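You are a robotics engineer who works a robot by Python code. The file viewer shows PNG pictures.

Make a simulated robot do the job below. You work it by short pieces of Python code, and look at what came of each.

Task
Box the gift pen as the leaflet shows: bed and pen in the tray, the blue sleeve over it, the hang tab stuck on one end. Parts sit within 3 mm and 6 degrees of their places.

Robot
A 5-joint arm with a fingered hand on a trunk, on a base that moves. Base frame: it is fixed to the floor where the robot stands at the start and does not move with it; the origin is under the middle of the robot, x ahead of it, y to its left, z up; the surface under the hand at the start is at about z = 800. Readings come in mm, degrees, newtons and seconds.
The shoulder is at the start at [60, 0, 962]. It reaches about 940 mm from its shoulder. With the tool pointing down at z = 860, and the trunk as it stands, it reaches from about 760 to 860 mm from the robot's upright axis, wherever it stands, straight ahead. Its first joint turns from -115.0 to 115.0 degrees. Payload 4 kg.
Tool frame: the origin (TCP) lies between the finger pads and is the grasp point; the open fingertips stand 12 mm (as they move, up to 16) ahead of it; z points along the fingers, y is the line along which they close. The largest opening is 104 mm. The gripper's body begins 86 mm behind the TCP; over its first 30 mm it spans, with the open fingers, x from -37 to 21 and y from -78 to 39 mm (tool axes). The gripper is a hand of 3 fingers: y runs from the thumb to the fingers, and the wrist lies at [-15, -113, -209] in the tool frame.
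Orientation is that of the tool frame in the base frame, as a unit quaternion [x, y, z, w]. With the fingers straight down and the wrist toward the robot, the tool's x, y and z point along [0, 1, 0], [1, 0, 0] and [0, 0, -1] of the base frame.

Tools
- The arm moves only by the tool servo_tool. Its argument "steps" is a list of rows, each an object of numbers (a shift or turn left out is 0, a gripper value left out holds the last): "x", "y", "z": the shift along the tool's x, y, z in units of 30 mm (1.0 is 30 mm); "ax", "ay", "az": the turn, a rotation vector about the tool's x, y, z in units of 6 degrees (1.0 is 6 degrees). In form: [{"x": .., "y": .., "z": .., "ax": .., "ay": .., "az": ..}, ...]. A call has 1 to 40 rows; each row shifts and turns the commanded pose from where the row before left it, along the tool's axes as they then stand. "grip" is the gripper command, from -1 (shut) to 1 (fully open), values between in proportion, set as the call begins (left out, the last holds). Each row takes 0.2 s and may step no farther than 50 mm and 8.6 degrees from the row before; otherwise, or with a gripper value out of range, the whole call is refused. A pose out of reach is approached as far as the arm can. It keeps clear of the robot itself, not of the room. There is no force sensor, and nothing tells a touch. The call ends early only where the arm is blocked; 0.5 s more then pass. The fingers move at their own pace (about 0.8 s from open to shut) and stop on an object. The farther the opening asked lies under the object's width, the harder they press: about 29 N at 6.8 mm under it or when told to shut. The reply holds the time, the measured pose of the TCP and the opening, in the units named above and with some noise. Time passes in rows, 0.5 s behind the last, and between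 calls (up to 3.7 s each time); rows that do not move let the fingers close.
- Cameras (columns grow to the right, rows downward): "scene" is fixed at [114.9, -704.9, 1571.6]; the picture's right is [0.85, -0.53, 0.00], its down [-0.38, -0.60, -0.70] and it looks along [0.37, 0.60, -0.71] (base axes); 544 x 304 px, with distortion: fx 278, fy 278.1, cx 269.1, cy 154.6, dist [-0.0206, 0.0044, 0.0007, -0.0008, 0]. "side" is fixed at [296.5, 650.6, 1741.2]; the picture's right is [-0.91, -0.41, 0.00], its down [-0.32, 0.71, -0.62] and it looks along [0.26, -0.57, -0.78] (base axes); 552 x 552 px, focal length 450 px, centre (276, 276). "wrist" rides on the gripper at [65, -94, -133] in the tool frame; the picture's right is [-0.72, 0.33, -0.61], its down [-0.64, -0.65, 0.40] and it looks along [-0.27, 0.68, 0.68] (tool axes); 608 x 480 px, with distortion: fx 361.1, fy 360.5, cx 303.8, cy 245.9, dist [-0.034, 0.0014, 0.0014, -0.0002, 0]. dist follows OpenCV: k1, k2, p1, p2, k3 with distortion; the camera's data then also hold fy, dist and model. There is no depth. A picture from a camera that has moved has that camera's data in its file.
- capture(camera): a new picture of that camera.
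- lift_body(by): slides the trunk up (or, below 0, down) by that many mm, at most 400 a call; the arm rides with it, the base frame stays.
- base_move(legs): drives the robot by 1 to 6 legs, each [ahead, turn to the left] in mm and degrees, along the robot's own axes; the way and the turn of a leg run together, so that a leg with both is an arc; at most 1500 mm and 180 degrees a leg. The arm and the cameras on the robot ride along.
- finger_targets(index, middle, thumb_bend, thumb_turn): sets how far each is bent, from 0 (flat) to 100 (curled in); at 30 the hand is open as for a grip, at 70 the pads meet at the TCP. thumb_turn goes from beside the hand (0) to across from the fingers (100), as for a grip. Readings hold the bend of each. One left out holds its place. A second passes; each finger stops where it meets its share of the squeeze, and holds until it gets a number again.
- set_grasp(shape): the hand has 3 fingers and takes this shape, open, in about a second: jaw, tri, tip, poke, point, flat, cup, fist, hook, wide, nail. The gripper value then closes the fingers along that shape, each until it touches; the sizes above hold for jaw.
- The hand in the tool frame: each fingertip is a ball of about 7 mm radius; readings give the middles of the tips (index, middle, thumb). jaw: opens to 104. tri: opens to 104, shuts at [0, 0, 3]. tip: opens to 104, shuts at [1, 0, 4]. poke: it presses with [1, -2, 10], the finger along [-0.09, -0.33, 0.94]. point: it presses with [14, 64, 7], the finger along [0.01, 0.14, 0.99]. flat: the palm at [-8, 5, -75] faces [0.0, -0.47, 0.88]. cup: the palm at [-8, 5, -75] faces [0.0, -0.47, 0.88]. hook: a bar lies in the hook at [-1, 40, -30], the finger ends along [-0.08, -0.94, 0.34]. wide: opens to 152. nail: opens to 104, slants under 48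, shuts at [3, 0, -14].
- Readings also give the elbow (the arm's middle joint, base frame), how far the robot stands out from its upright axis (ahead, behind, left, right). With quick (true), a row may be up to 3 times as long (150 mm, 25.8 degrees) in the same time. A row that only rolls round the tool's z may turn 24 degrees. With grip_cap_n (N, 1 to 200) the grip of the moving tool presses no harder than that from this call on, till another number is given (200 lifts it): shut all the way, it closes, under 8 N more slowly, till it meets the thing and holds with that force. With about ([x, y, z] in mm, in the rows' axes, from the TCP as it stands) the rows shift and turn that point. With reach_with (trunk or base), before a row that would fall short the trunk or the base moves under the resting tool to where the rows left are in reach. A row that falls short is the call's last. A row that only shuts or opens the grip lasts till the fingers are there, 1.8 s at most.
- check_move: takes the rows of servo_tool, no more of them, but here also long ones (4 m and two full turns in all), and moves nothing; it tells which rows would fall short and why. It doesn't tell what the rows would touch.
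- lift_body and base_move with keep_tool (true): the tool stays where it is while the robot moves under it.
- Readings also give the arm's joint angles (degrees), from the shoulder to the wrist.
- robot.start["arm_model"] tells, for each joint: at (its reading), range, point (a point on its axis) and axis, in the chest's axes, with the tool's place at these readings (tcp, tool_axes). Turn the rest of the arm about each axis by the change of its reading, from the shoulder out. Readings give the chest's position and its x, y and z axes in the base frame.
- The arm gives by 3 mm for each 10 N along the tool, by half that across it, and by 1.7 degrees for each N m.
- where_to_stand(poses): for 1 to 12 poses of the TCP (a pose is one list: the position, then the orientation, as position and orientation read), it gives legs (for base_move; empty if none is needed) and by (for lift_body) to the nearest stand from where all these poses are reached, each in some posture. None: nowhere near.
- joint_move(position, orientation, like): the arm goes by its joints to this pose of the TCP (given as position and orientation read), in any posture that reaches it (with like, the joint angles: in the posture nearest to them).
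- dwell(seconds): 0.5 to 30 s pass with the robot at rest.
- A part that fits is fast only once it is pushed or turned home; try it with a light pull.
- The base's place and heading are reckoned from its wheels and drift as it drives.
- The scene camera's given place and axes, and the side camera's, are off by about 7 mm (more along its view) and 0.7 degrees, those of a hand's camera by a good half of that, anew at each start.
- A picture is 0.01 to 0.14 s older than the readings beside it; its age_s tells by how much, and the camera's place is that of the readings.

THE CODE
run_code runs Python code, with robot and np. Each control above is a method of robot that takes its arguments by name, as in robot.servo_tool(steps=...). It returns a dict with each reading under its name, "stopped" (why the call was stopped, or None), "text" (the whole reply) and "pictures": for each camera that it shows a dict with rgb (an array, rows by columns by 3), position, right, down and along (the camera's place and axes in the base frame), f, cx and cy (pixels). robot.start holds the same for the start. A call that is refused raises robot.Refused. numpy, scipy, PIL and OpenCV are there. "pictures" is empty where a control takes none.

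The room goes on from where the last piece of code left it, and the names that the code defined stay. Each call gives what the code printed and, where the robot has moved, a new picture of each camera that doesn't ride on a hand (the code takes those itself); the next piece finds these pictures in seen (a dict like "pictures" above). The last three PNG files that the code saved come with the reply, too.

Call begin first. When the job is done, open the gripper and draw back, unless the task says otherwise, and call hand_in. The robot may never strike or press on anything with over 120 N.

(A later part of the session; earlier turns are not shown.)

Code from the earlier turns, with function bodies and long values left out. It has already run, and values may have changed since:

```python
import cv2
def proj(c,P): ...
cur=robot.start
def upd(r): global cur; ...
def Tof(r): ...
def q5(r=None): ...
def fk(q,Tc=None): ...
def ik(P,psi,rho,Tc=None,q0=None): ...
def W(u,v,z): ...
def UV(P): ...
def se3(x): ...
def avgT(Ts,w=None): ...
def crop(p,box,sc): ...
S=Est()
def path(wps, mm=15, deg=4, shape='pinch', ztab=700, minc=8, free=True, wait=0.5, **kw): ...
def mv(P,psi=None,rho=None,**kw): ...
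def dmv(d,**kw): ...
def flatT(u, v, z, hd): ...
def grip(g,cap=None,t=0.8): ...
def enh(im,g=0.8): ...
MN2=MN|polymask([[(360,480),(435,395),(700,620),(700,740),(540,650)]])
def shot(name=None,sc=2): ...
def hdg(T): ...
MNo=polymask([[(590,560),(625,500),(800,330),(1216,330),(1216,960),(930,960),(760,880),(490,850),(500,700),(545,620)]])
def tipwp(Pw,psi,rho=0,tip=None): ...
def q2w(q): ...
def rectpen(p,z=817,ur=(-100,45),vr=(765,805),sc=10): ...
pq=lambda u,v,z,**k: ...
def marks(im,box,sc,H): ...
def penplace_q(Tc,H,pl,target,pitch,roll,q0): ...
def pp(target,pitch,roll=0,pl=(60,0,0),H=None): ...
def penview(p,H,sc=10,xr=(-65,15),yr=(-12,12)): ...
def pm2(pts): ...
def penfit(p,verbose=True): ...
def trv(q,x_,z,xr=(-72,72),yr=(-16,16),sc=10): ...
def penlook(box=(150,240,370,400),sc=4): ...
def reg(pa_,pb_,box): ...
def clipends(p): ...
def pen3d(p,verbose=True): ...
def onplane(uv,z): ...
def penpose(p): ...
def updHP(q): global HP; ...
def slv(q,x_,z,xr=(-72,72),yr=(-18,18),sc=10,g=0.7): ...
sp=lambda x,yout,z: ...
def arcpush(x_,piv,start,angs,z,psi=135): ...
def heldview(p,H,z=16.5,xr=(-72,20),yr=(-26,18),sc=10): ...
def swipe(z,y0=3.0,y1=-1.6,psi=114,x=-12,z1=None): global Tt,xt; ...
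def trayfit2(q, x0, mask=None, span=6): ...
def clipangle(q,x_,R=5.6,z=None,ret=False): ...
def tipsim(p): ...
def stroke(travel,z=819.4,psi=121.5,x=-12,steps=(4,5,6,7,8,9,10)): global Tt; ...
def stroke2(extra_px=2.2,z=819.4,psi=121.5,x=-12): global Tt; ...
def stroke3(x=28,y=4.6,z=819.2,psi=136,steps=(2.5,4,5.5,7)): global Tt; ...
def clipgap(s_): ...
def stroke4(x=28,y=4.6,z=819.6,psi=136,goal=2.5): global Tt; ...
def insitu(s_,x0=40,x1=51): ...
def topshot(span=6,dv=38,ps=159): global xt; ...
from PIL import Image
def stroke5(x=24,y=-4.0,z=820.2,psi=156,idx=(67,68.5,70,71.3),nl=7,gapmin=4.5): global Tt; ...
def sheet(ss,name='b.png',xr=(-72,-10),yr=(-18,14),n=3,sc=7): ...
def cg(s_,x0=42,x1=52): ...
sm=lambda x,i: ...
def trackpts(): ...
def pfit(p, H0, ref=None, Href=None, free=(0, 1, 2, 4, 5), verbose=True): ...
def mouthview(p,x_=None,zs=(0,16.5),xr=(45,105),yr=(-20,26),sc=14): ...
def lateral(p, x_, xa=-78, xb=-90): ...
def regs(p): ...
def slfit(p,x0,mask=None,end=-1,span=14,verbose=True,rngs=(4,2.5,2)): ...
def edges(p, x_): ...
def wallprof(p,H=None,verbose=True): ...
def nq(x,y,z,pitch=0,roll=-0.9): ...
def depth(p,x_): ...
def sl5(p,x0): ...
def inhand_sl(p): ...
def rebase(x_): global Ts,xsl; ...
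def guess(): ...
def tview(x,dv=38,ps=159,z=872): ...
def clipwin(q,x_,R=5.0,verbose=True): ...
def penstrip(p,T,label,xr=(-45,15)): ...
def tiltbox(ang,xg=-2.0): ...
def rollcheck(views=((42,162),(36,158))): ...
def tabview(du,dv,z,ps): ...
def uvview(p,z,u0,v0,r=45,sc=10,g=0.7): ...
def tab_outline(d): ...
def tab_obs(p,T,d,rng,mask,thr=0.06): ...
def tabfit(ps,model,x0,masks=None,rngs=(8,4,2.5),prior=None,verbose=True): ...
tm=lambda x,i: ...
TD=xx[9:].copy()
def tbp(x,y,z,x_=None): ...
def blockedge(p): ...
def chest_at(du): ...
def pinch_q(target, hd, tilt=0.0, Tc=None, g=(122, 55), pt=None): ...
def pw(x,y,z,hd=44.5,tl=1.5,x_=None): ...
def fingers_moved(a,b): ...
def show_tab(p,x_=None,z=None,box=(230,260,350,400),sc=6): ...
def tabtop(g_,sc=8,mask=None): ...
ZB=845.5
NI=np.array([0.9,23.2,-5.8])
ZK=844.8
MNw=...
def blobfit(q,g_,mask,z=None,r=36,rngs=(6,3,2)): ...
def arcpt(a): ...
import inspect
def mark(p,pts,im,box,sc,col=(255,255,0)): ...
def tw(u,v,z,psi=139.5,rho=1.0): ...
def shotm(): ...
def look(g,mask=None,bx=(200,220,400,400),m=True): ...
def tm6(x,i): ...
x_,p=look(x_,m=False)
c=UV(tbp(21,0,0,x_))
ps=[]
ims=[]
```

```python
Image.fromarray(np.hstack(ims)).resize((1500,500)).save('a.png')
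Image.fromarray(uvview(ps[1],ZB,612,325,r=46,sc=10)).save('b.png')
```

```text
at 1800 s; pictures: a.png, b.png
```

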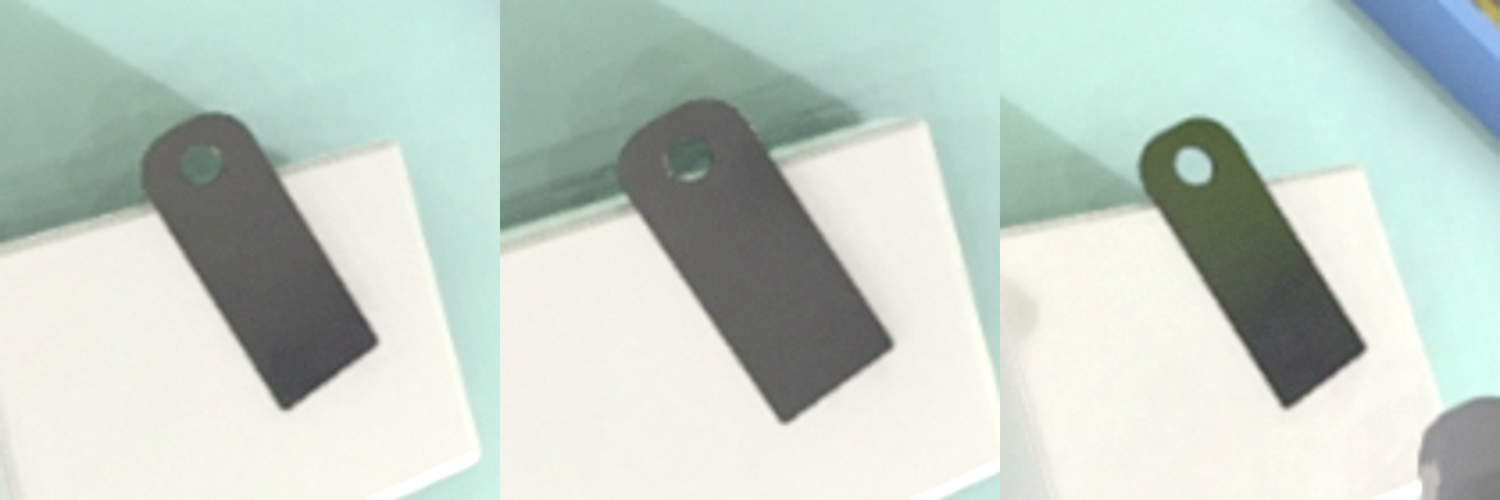

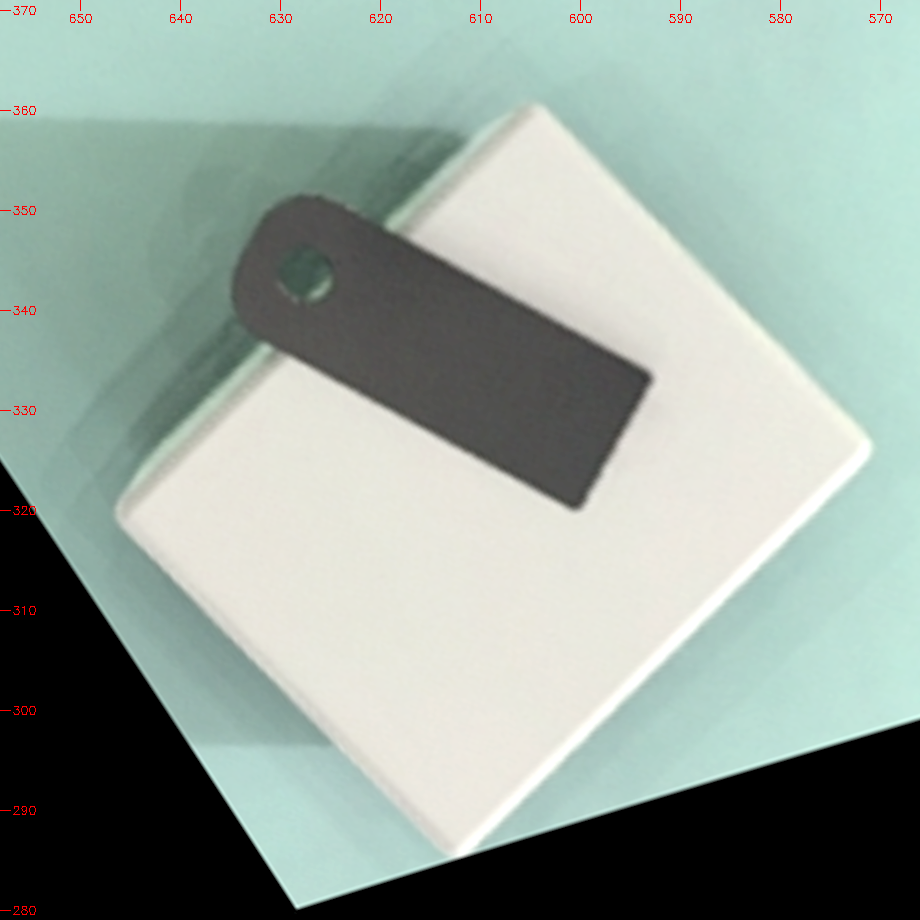

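```python
x_=np.array([596.5,326.7,28.5])
def iw(u,v,z,psi=146.5,rho=0.0): return tipwp(W(u,v,z),psi,rho,NI)
def tipz(tip,n=3):
    zz=[]
    for k in range(n): upd(robot.dwell(seconds=0.5));zz.append(UV((avgT([Tof(cur),fk(q5(),S.Tc)])@np.r_[tip,1])[:3]))
    return np.mean(zz,0)
path([iw(608,349,ZK+15),iw(608,349,ZK+5)],mm=8)
x_,p=look(x_,m=False)
print(tipz(NI)-[0,0,ZK])
```

```text
tab [596.27 327.02  28.86] n 57 med 0.34
[[0.9, 27.0, -15.2], [-9.6, -4.0, -46.8], [0.9, -28.0, -15.0]]
[609.1  349.25   5.23]
at 1804 s; pictures: scene, side, b.png
```

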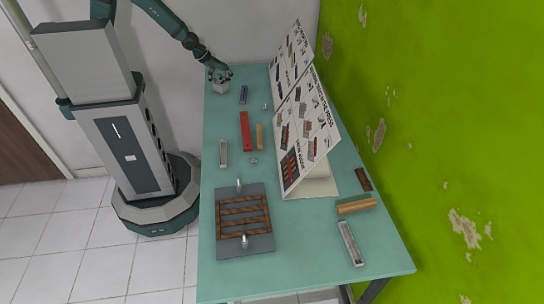

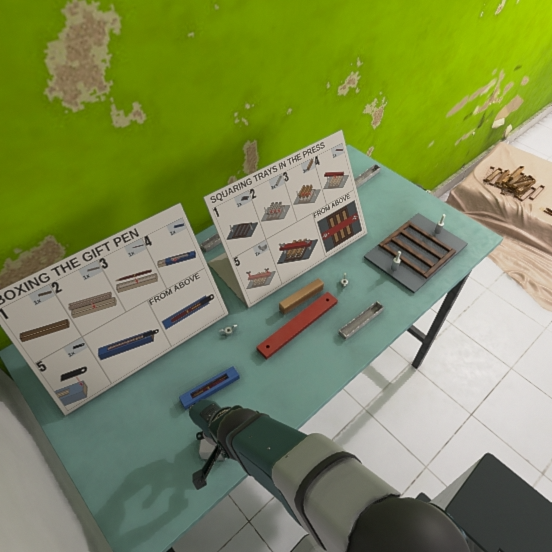

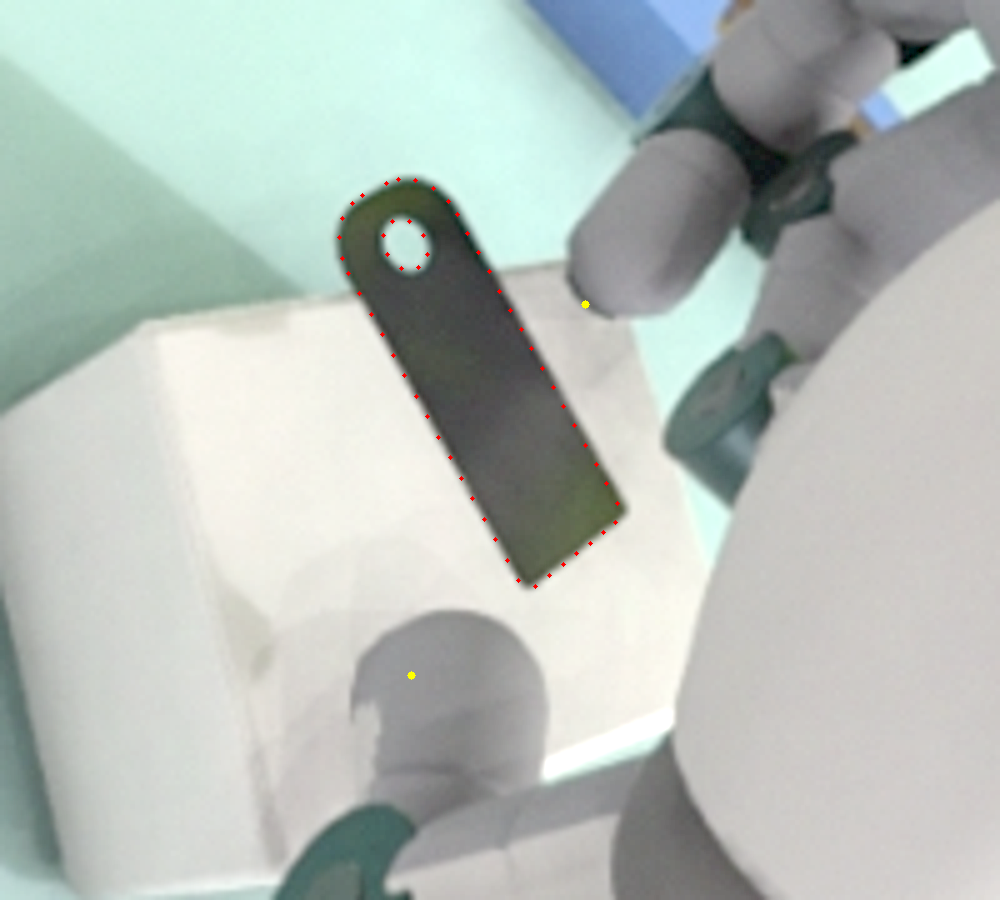

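```python
f0=np.array(cur['fingertips'][0])
for z in (1.5,0.7,0,-0.6,-1.2,-1.8):
    path([iw(607.3,348.7,ZK+z)],mm=0.8,free=False);t_=tipz(NI,2)-[0,0,ZK];print(z,t_.round(2),cur['fingertips'][0])
    if np.abs(np.array(cur['fingertips'][0])-f0).max()>0.25: break
zi=z
x_,p=look(x_)
```

```text
1.5 [607.7  349.08   2.95] [0.9, 27.0, -15.2]
0.7 [607.64 349.04   1.13] [0.9, 27.0, -15.2]
0 [607.54 349.54  -0.02] [0.9, 27.0, -15.2]
-0.6 [607.54 349.54  -0.04] [0.9, 27.0, -15.2]
-1.2 [607.61 349.31  -0.05] [1.8, 26.4, -14.4]
tab [597.61 327.45  28.97] n 57 med 0.25
[[1.8, 26.4, -14.4], [-9.6, -4.0, -46.8], [0.8, -26.6, -15.3]]
at 1814 s; pictures: scene, side, b.png
```

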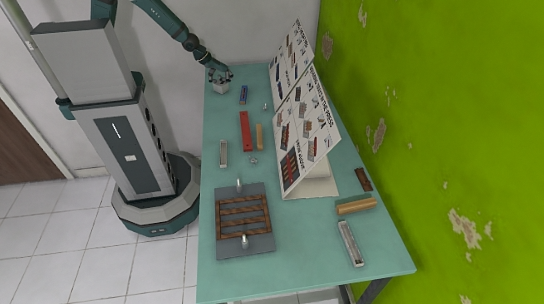

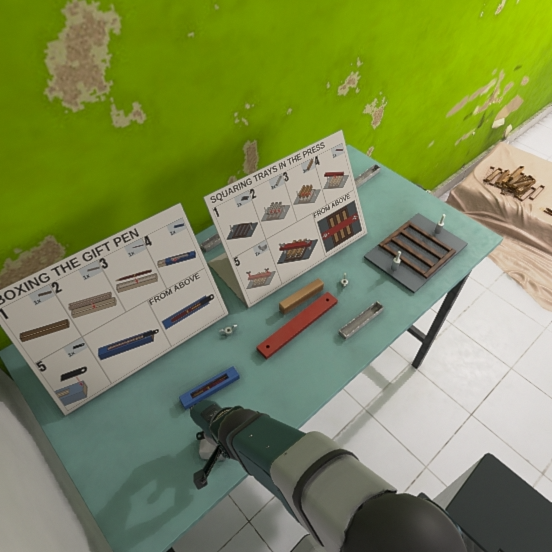

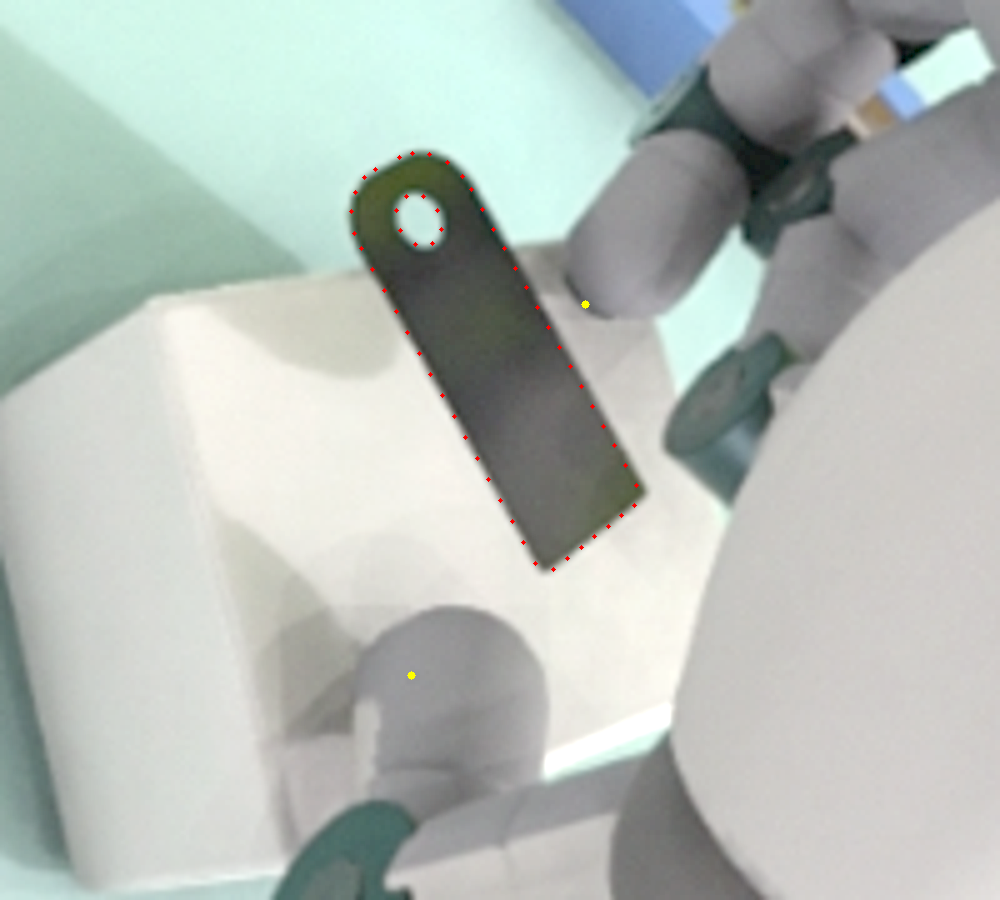

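```python
def look6(g,mask=None,bx=(200,220,400,400)):
    x_,p=look(g,mask,bx);x6=tabfit([p],tm6,np.r_[x_[:3],ZB,0,0],masks=[MNw if mask is None else mask],rngs=(4,2.5,2),prior=lambda x:np.array([0.05*(x[3]-ZB)]));return x_,p
path([iw(610.3,343,ZK-0.9)],mm=0.8,free=False);print(tipz(NI,2)-[0,0,ZK])
x_,p=look6(x_)
```

```text
[609.86 344.11   0.31]
tab [597.55 327.49  28.87] n 47 med 0.19
[[1.1, 26.9, -14.8], [-9.6, -4.0, -46.8], [0.8, -26.6, -15.3]]
tab [597.35 327.84  28.25 845.77  -4.72   0.12] n 50 med 0.08
at 1818 s; pictures: scene, side, b.png
```

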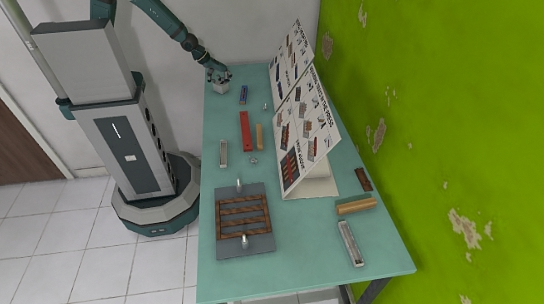

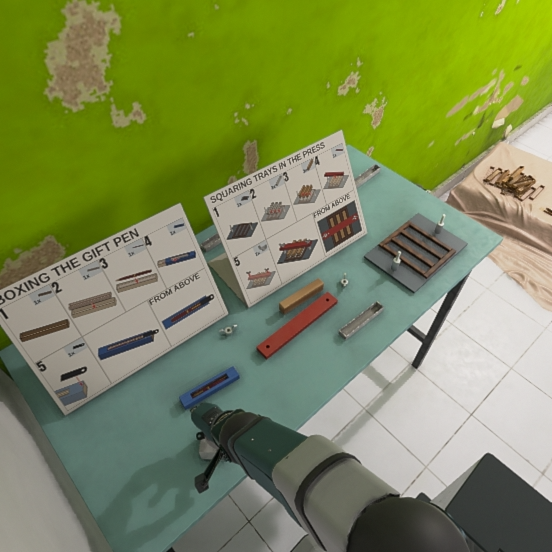

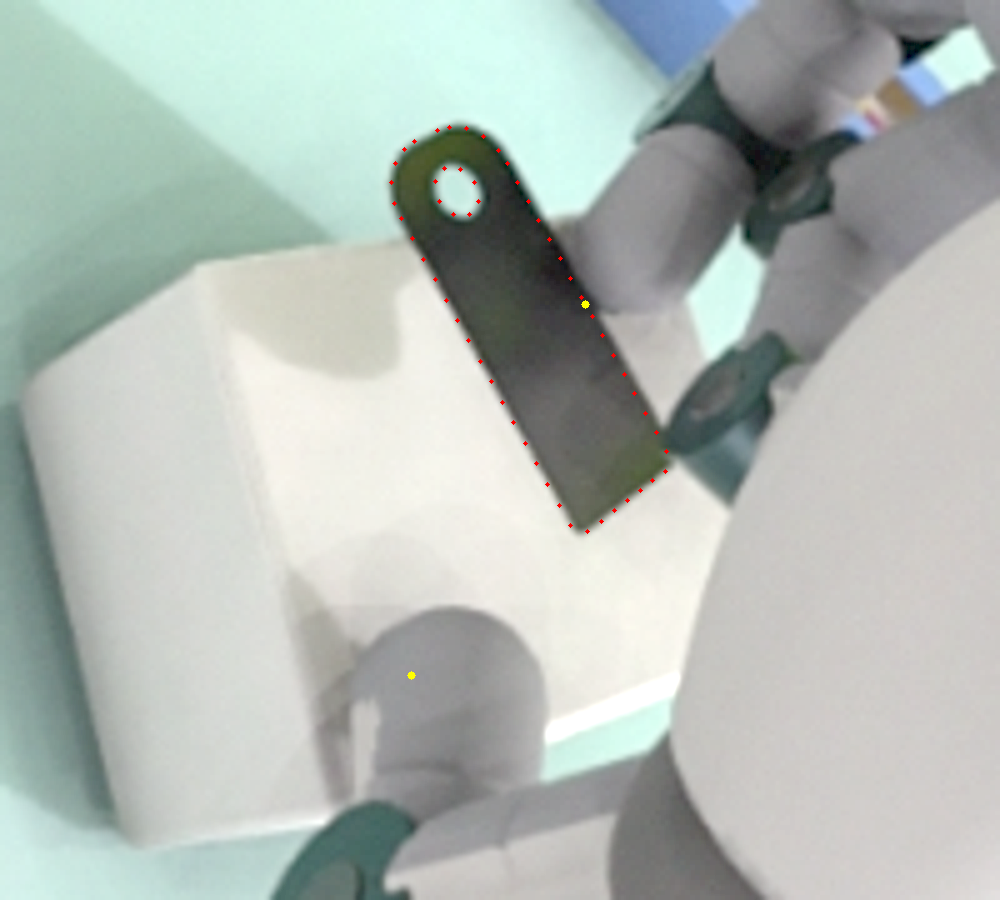

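```python
path([iw(611.4,340.7,ZK-0.9)],mm=0.6,free=False);print(tipz(NI,2)-[0,0,ZK])
x_,p=look6(x_)
```

```text
[611.68 340.94  -0.1 ]
tab [600.84 320.84  31.89] n 53 med 0.2
[[0.9, 26.6, -14.5], [-9.6, -4.0, -46.8], [0.8, -26.6, -15.3]]
tab [600.55 321.23  31.82 844.94  -1.54  -0.11] n 54 med 0.05
at 1820 s; pictures: scene, side, b.png
```

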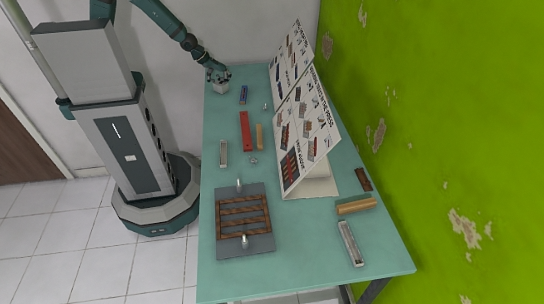

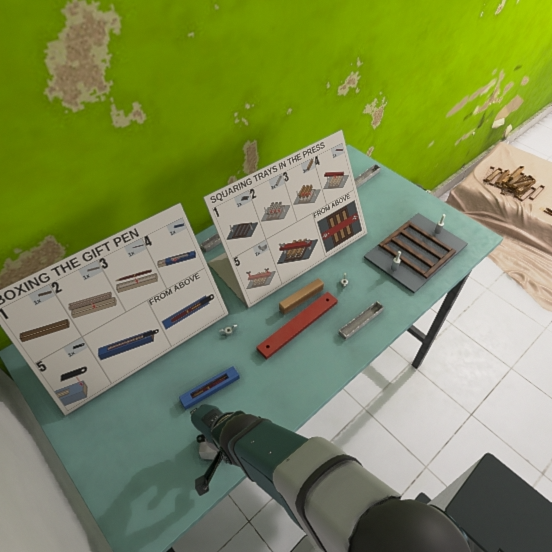

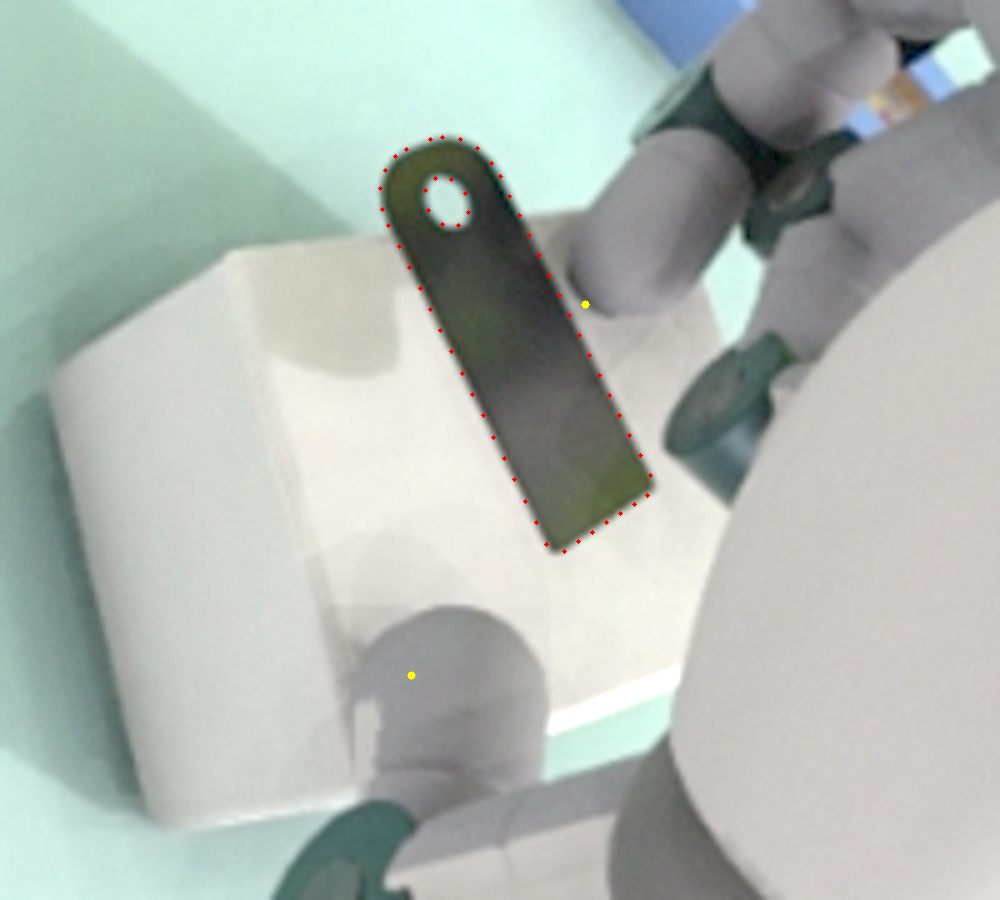

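```python
path([iw(612.5,342.2,ZK-0.6),iw(615.8,343.4,ZK-0.6),iw(618.2,340,ZK-0.8),iw(620.3,336.7,ZK-0.8)],mm=0.8,free=False);print(tipz(NI,2)-[0,0,ZK])
x_,p=look6(np.r_[601,321,22])
```

```text
[621.12 337.1    0.48]
tab [602.41 317.54  24.65] n 45 med 0.15
[[0.9, 26.6, -14.5], [-9.6, -4.0, -46.8], [0.8, -26.6, -15.3]]
tab [602.13 317.96  24.59 845.01  -1.37   0.02] n 46 med 0.07
at 1826 s; pictures: scene, side, b.png
```

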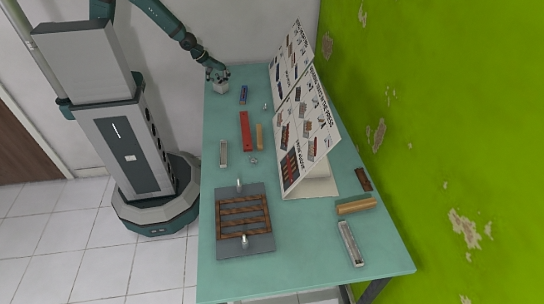

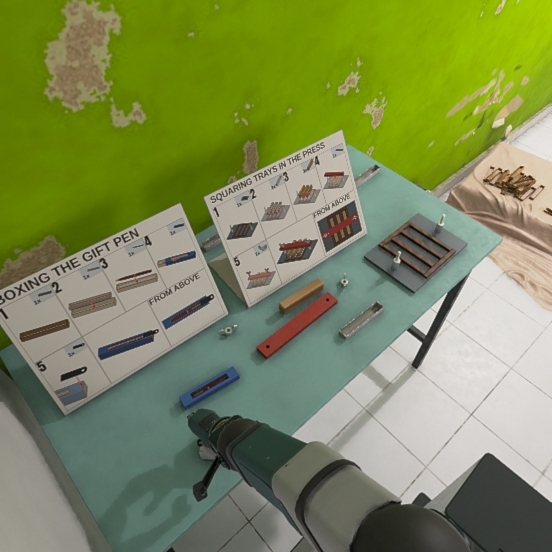

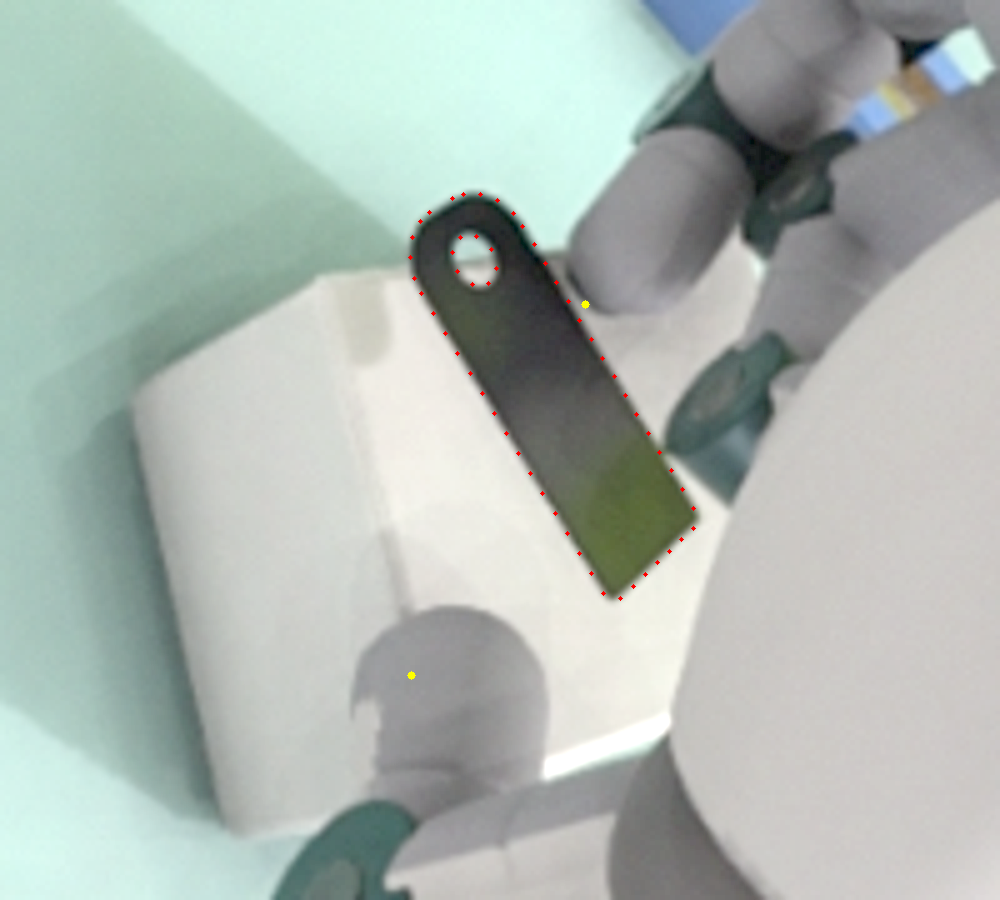

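```python
path([iw(624.2,334.5,ZK-0.9),iw(627.2,330.3,ZK-0.9)],mm=0.8,free=False);print(tipz(NI,2)-[0,0,ZK])
x_,p=look6(np.r_[602.5,317,13])
```

```text
[627.04 329.92   0.4 ]
tab [603.74 314.07  14.25] n 38 med 0.16
[[0.9, 26.6, -14.5], [-9.6, -4.0, -46.8], [0.8, -26.6, -15.3]]
tab [602.54 316.26  14.24 842.65  -2.86   0.02] n 40 med 0.06
at 1831 s; pictures: scene, side, b.png
```

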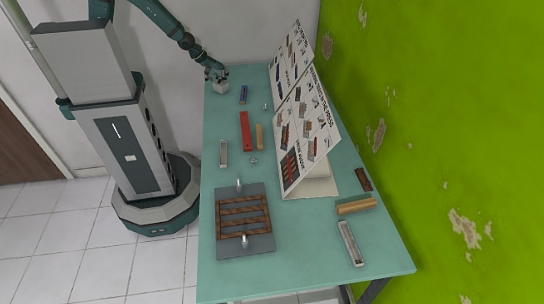

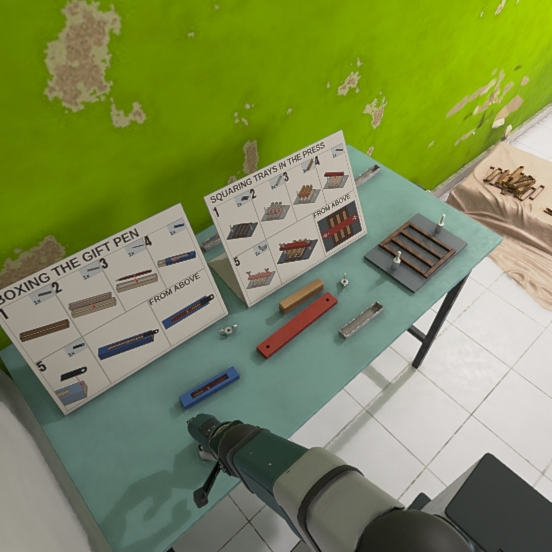

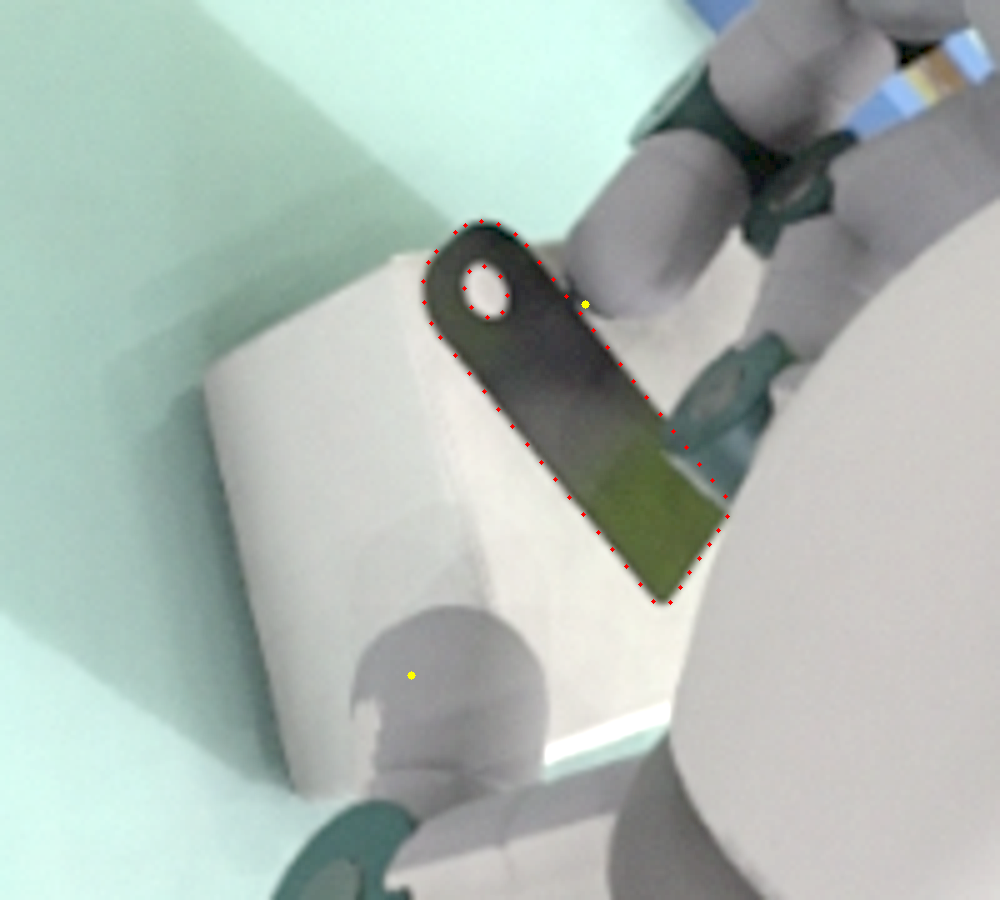

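```python
path([iw(627,331.2,ZK+0.5),iw(627,331.5,ZK+12)],mm=1.5)
grip(-0.6,12,1.0)
x_=np.array([603.5,314.3,14.25])
NC=np.array([1.3,0.0,-5.8])
for rho in (6,9,12,15):
    w=tipwp(tbp(27,0,ZK,x_),143,rho,NC);q,ok=ik(w[0],143,rho,S.Tc);T=fk(q,S.Tc);print(rho,round(hdg(T),1),np.degrees(np.arcsin(T[2,:2])).round(2))
q,T,lean,c=pinch_q(tbp(27,0,ZK+12,x_),10.5,0,g=(143,12),pt=NC);print(q2w(q),lean)
mv(*q2w(q),mm=5)
p=shot('a.png');x_=blobfit(p,x_,MN2)
print(MN2.shape,MNo.shape)
```

```text
grip -0.6 gap 20.5 [[2.2, 17.5, -13.6], [-9.6, -4.0, -46.8], [2.6, -18.2, -15.2]] [72.0, 93.0, 50.0, 100.0]
6 6.6 [ 3.61 -0.16]
9 9.2 [ 5.4  -0.34]
12 11.8 [ 7.19 -0.61]
15 14.4 [ 8.96 -0.94]
(array([546.57, 447.08, 850.89]), np.float64(142.52081876700242), np.float64(10.582825447716479)) 6.415478962666012
tab [640.04 280.97  51.28] n 1 med 0.0
(480, 608) (480, 608)
at 1837 s; pictures: scene, side, a.png
```

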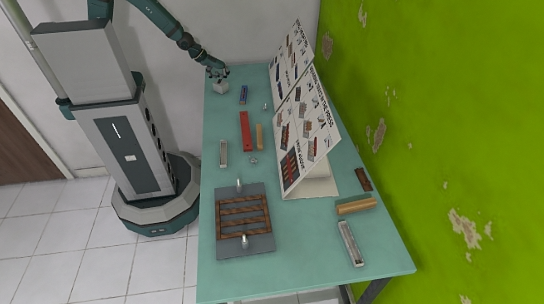

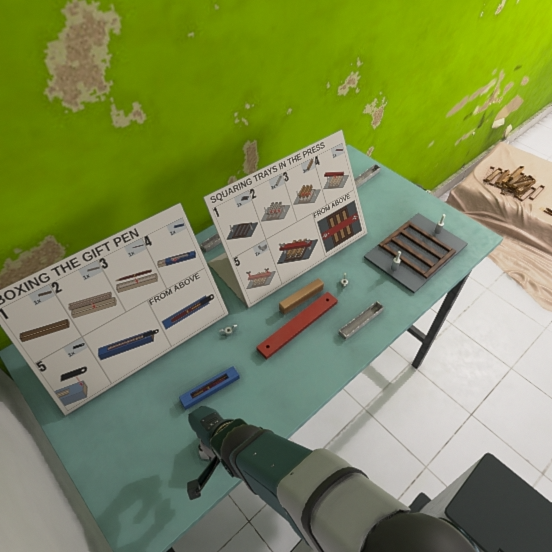

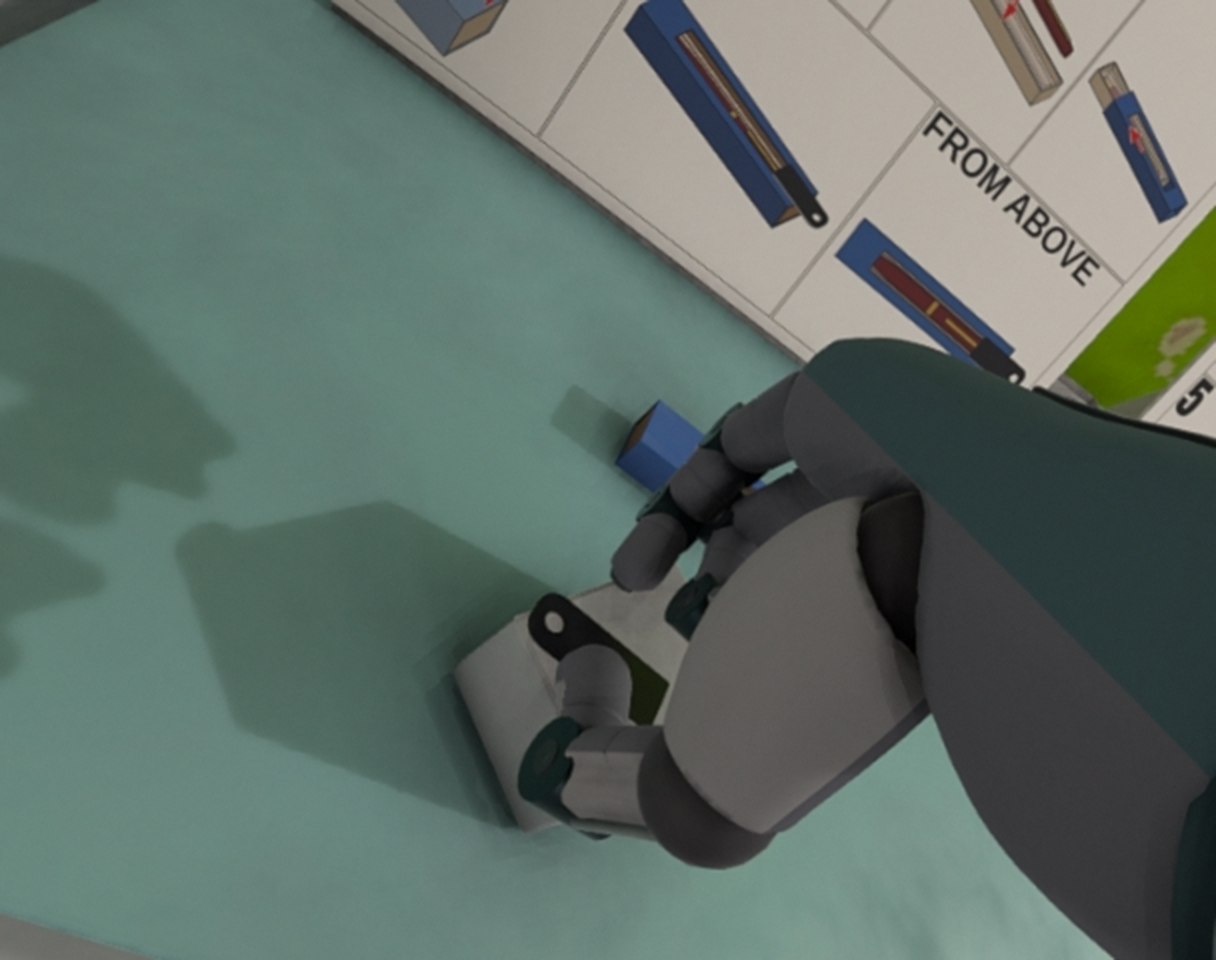

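```python
def polymask(polys,s=0.5):
    m=np.zeros((480,608),np.uint8)
    for P in polys: cv2.fillPoly(m,[np.round(np.array(P)*s).astype(np.int32)],1)
    return m>0
M21=polymask([[(608,575),(618,545),(650,490),(730,400),(800,365),(850,335),(1216,380),(1216,960),(1100,960),(930,730),(720,875),(640,845),(560,840),(514,780),(530,730),(556,705),(552,675),(570,646),(600,640),(628,655),(636,690),(633,722),(655,722),(668,680),(684,642),(662,610),(680,570),(655,592),(625,594)]])
x_=tabfit([p],tm,np.r_[603.5,314.3,14.25],masks=[M21],rngs=(5,3,2))
def nails():
    f=np.array(cur['fingertips']);return f[0]+[0,-4.2,9.0],f[2]+[0,4.0,9.2]
bx=(220,240,380,400);im=show_tab(p,x_,box=bx,sc=6);Tn=p['T'];ni,nt=nails()
mark(p,[(Tn@np.r_[v,1])[:3] for v in (ni,nt)],im,bx,6)
mark(p,[W(*UV((Tn@np.r_[v+[dx,0,0],1])[:3])[:2],ZK) for v in (ni,nt) for dx in (-3.5,3.5)],im,bx,6,(0,255,255))
Image.fromarray(im).save('b.png')
Ti=np.linalg.inv(flatT(x_[0],x_[1],ZK,x_[2]))
for v in (ni,nt): print((Ti@Tn@np.r_[v,1])[:3],UV((Tn@np.r_[v,1])[:3]))
```

```text
tab [603.27 314.86  14.54] n 38 med 0.09
[ 29.11 -12.34  10.97] [628.35 334.12 855.77]
[27.42 15.11 12.4 ] [633.6  307.12 857.2 ]
at 1837 s; pictures: b.png
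```

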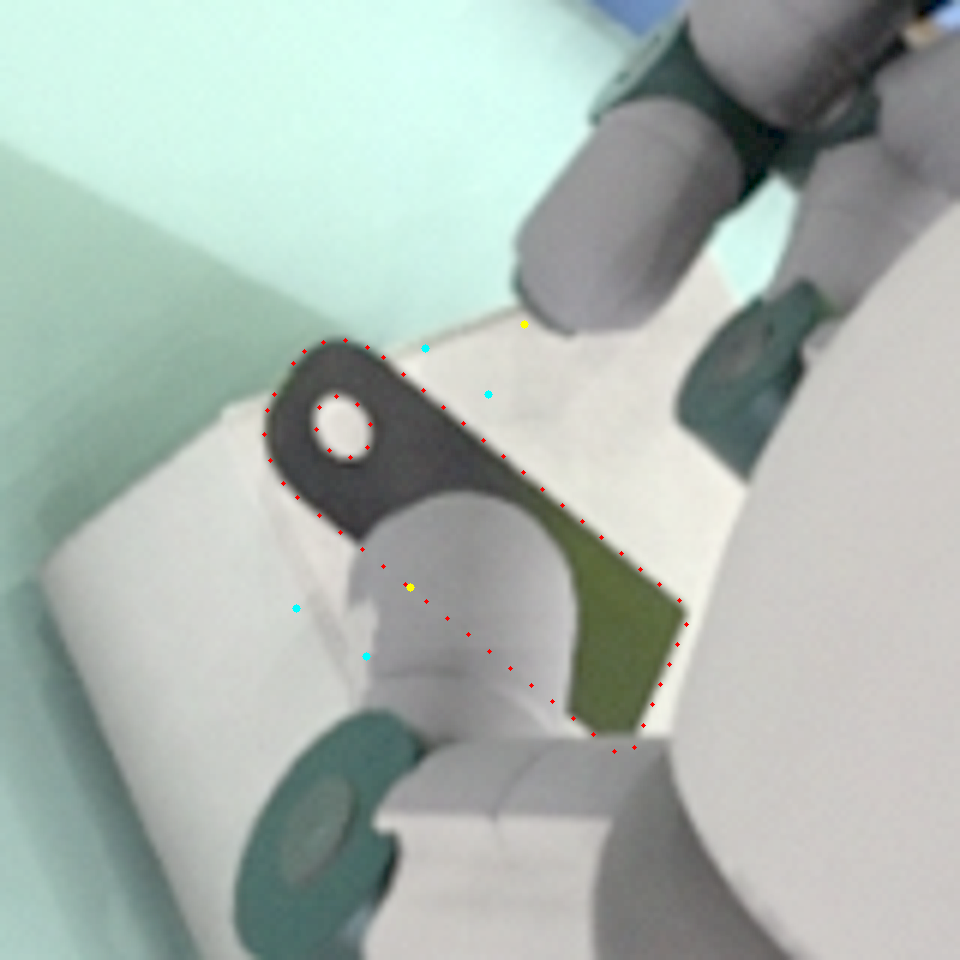

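```python
ni,nt=nails();NC=(ni+nt)/2;print(NC)
def pq(x,y,z,hd=11.5,tilt=-1.0):
    q,T,lean,c=pinch_q(tbp(x,y,z,x_),hd,tilt,g=(143,12),pt=NC);return q2w(q)
mv(*pq(26,0.3,ZK+3.5),mm=2)
def look2(g,mask=None,m=False):
    p=shotm() if m else shot();x_=tabfit([p],tm,g,masks=[M21 if mask is None else mask],rngs=(5,3,2))
    bx=(220,240,380,400);im=show_tab(p,x_,box=bx,sc=6);Tn=p['T'];ni,nt=nails()
    mark(p,[(Tn@np.r_[v,1])[:3] for v in (ni,nt)],im,bx,6)
    mark(p,[W(*UV((Tn@np.r_[v+[dx,0,0],1])[:3])[:2],ZK) for v in (ni,nt) for dx in (-3.5,3.5)],im,bx,6,(0,255,255))
    Image.fromarray(im).save('b.png');Ti=np.linalg.inv(flatT(x_[0],x_[1],ZK,x_[2]))
    for v in (ni,nt): print((Ti@Tn@np.r_[v,1])[:3])
    print(cur['fingertips']);return x_,p
x2,p=look2(x_)
```

```text
[ 2.4  -0.45 -5.3 ]
tab [602.51 314.66  14.4 ] n 38 med 0.13
[ 27.49 -14.11   2.99]
[26.32 13.39  3.95]
[[2.2, 17.5, -13.6], [-9.6, -4.0, -46.8], [2.6, -18.2, -15.2]]
at 1839 s; pictures: scene, side, b.png
```

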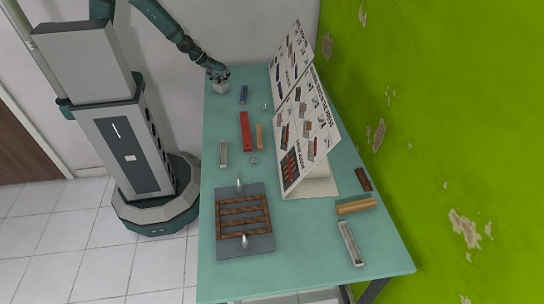

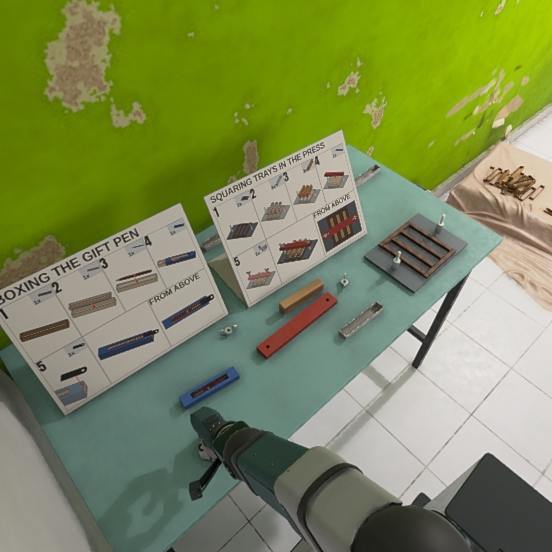

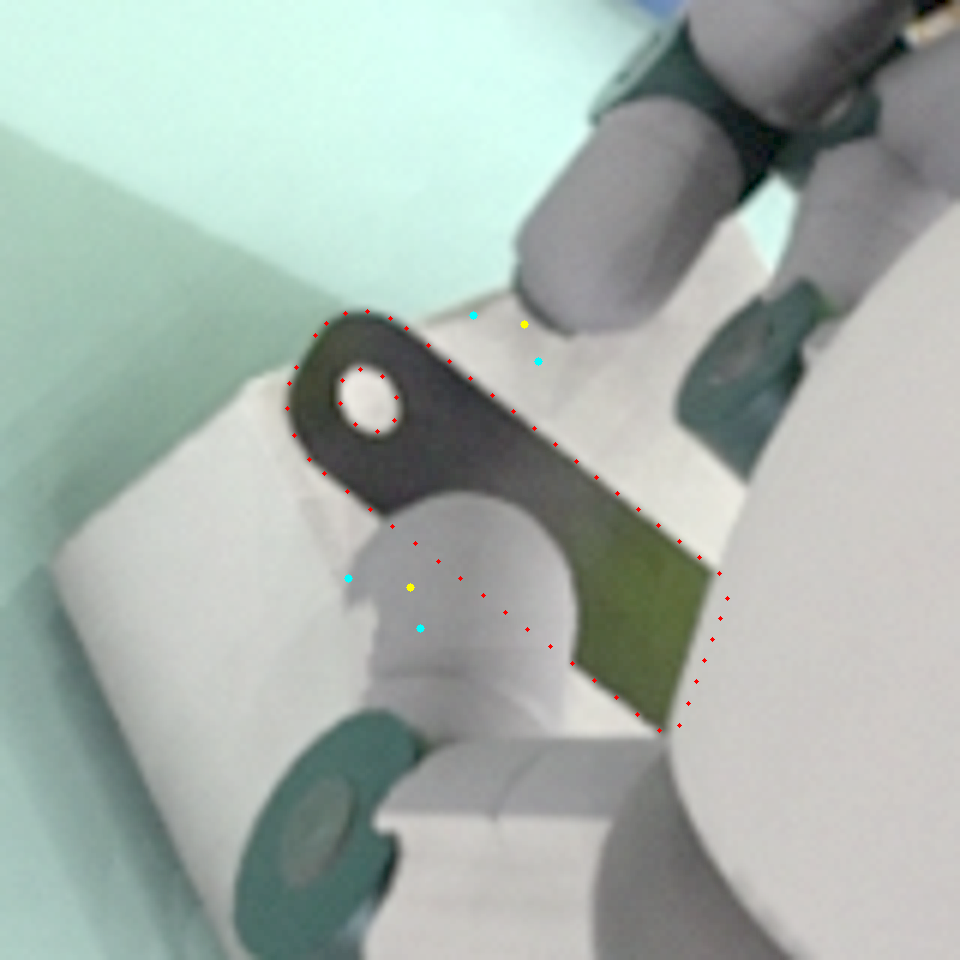

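```python
f0=np.array(cur['fingertips'])
for z in (1.0,0.2,-0.6,-1.3,-2.0,-2.6):
    mv(*pq(25.7,0.3,ZK+z,tilt=-1.5),mm=0.8,free=False);t_=tipz(NC,2)-[0,0,ZK];d=np.abs(np.array(cur['fingertips'])-f0).max(1);print(z,t_.round(2),cur['fingertips'][0],cur['fingertips'][2])
    if d[0]>0.25 and d[2]>0.25: break
zi=z
x2,p=look2(x_,m=True)
```

```text
1.0 [628.41 321.23   1.23] [2.2, 17.5, -13.6] [2.6, -18.2, -15.2]
0.2 [629.09 321.87   0.42] [2.2, 17.5, -13.6] [2.6, -18.2, -15.2]
-0.6 [628.17 321.39  -0.46] [2.2, 17.5, -13.6] [3.1, -17.9, -15.1]
-1.3 [628.17 321.37  -0.18] [2.2, 17.5, -13.6] [2.1, -18.5, -15.7]
-2.0 [627.92 321.29  -0.82] [2.2, 17.5, -13.6] [2.1, -18.5, -15.7]
-2.6 [628.72 320.94  -0.94] [2.2, 17.5, -13.6] [2.1, -18.5, -15.7]
tab [604.32 313.82  14.6 ] n 38 med 0.15
[ 26.03 -14.41  -1.5 ]
[24.19 13.37 -0.36]
[[2.2, 17.5, -13.6], [-9.6, -4.0, -46.8], [2.1, -18.5, -15.7]]
at 1852 s; pictures: scene, side, b.png
```

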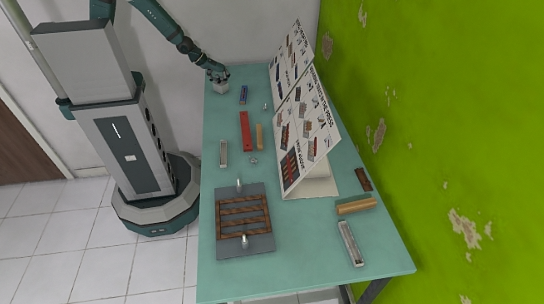

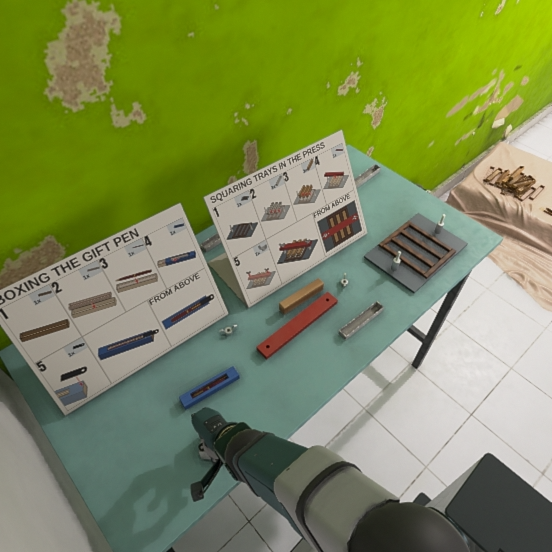

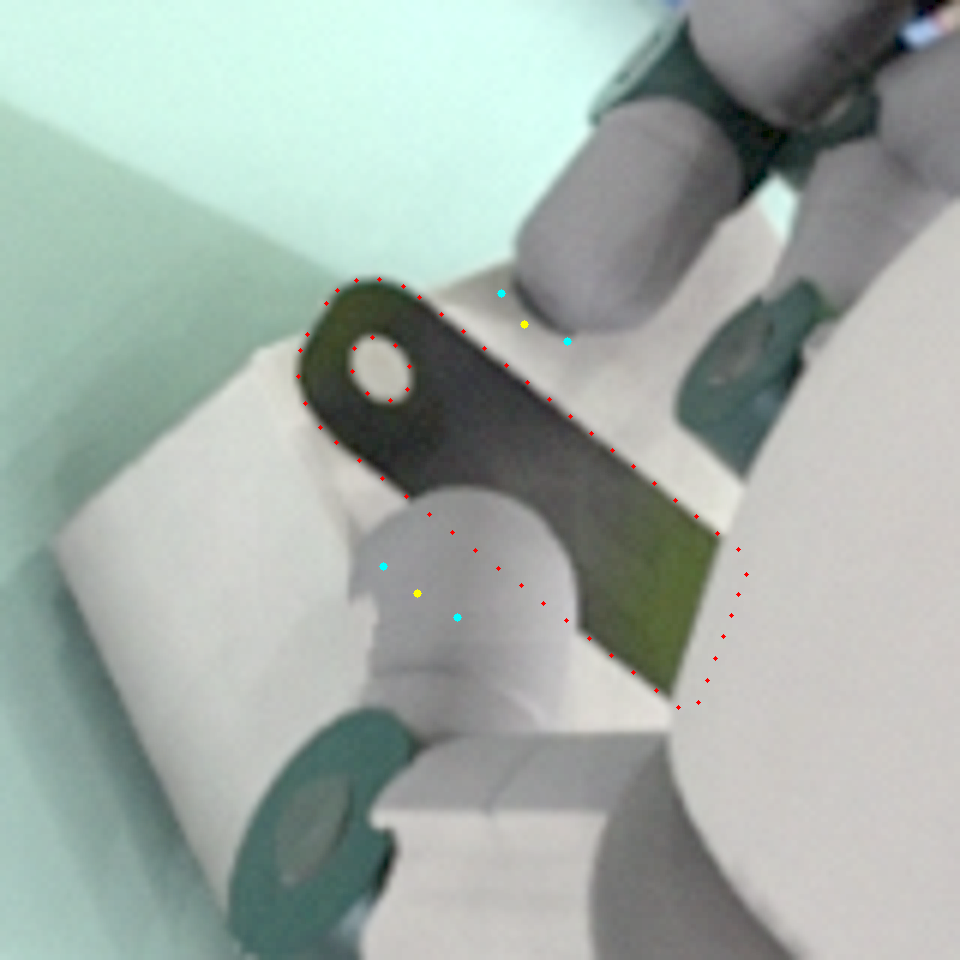

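```python
f0=np.array(cur['fingertips'])
for tl in (0,1.2,2.4):
    mv(*pq(25.7,0.3,ZK-2.0,tilt=tl),mm=0.8,deg=0.5,free=False);t_=tipz(NC,2)-[0,0,ZK];d=np.abs(np.array(cur['fingertips'])-f0).max(1);print(tl,t_.round(2),cur['fingertips'][0],cur['fingertips'][2])
    if d[0]>0.25: break
x2,p=look2(x_,m=True)
```

```text
0 [628.88 321.53  -1.31] [3.2, 18.0, -14.7] [1.8, -18.5, -14.7]
tab [604.04 314.43  14.36] n 37 med 0.11
[ 27.29 -15.02  -0.79]
[24.51 13.17 -1.16]
[[3.2, 18.0, -14.7], [-9.6, -4.0, -46.8], [1.8, -18.5, -14.7]]
at 1854 s; pictures: scene, side, b.png
```

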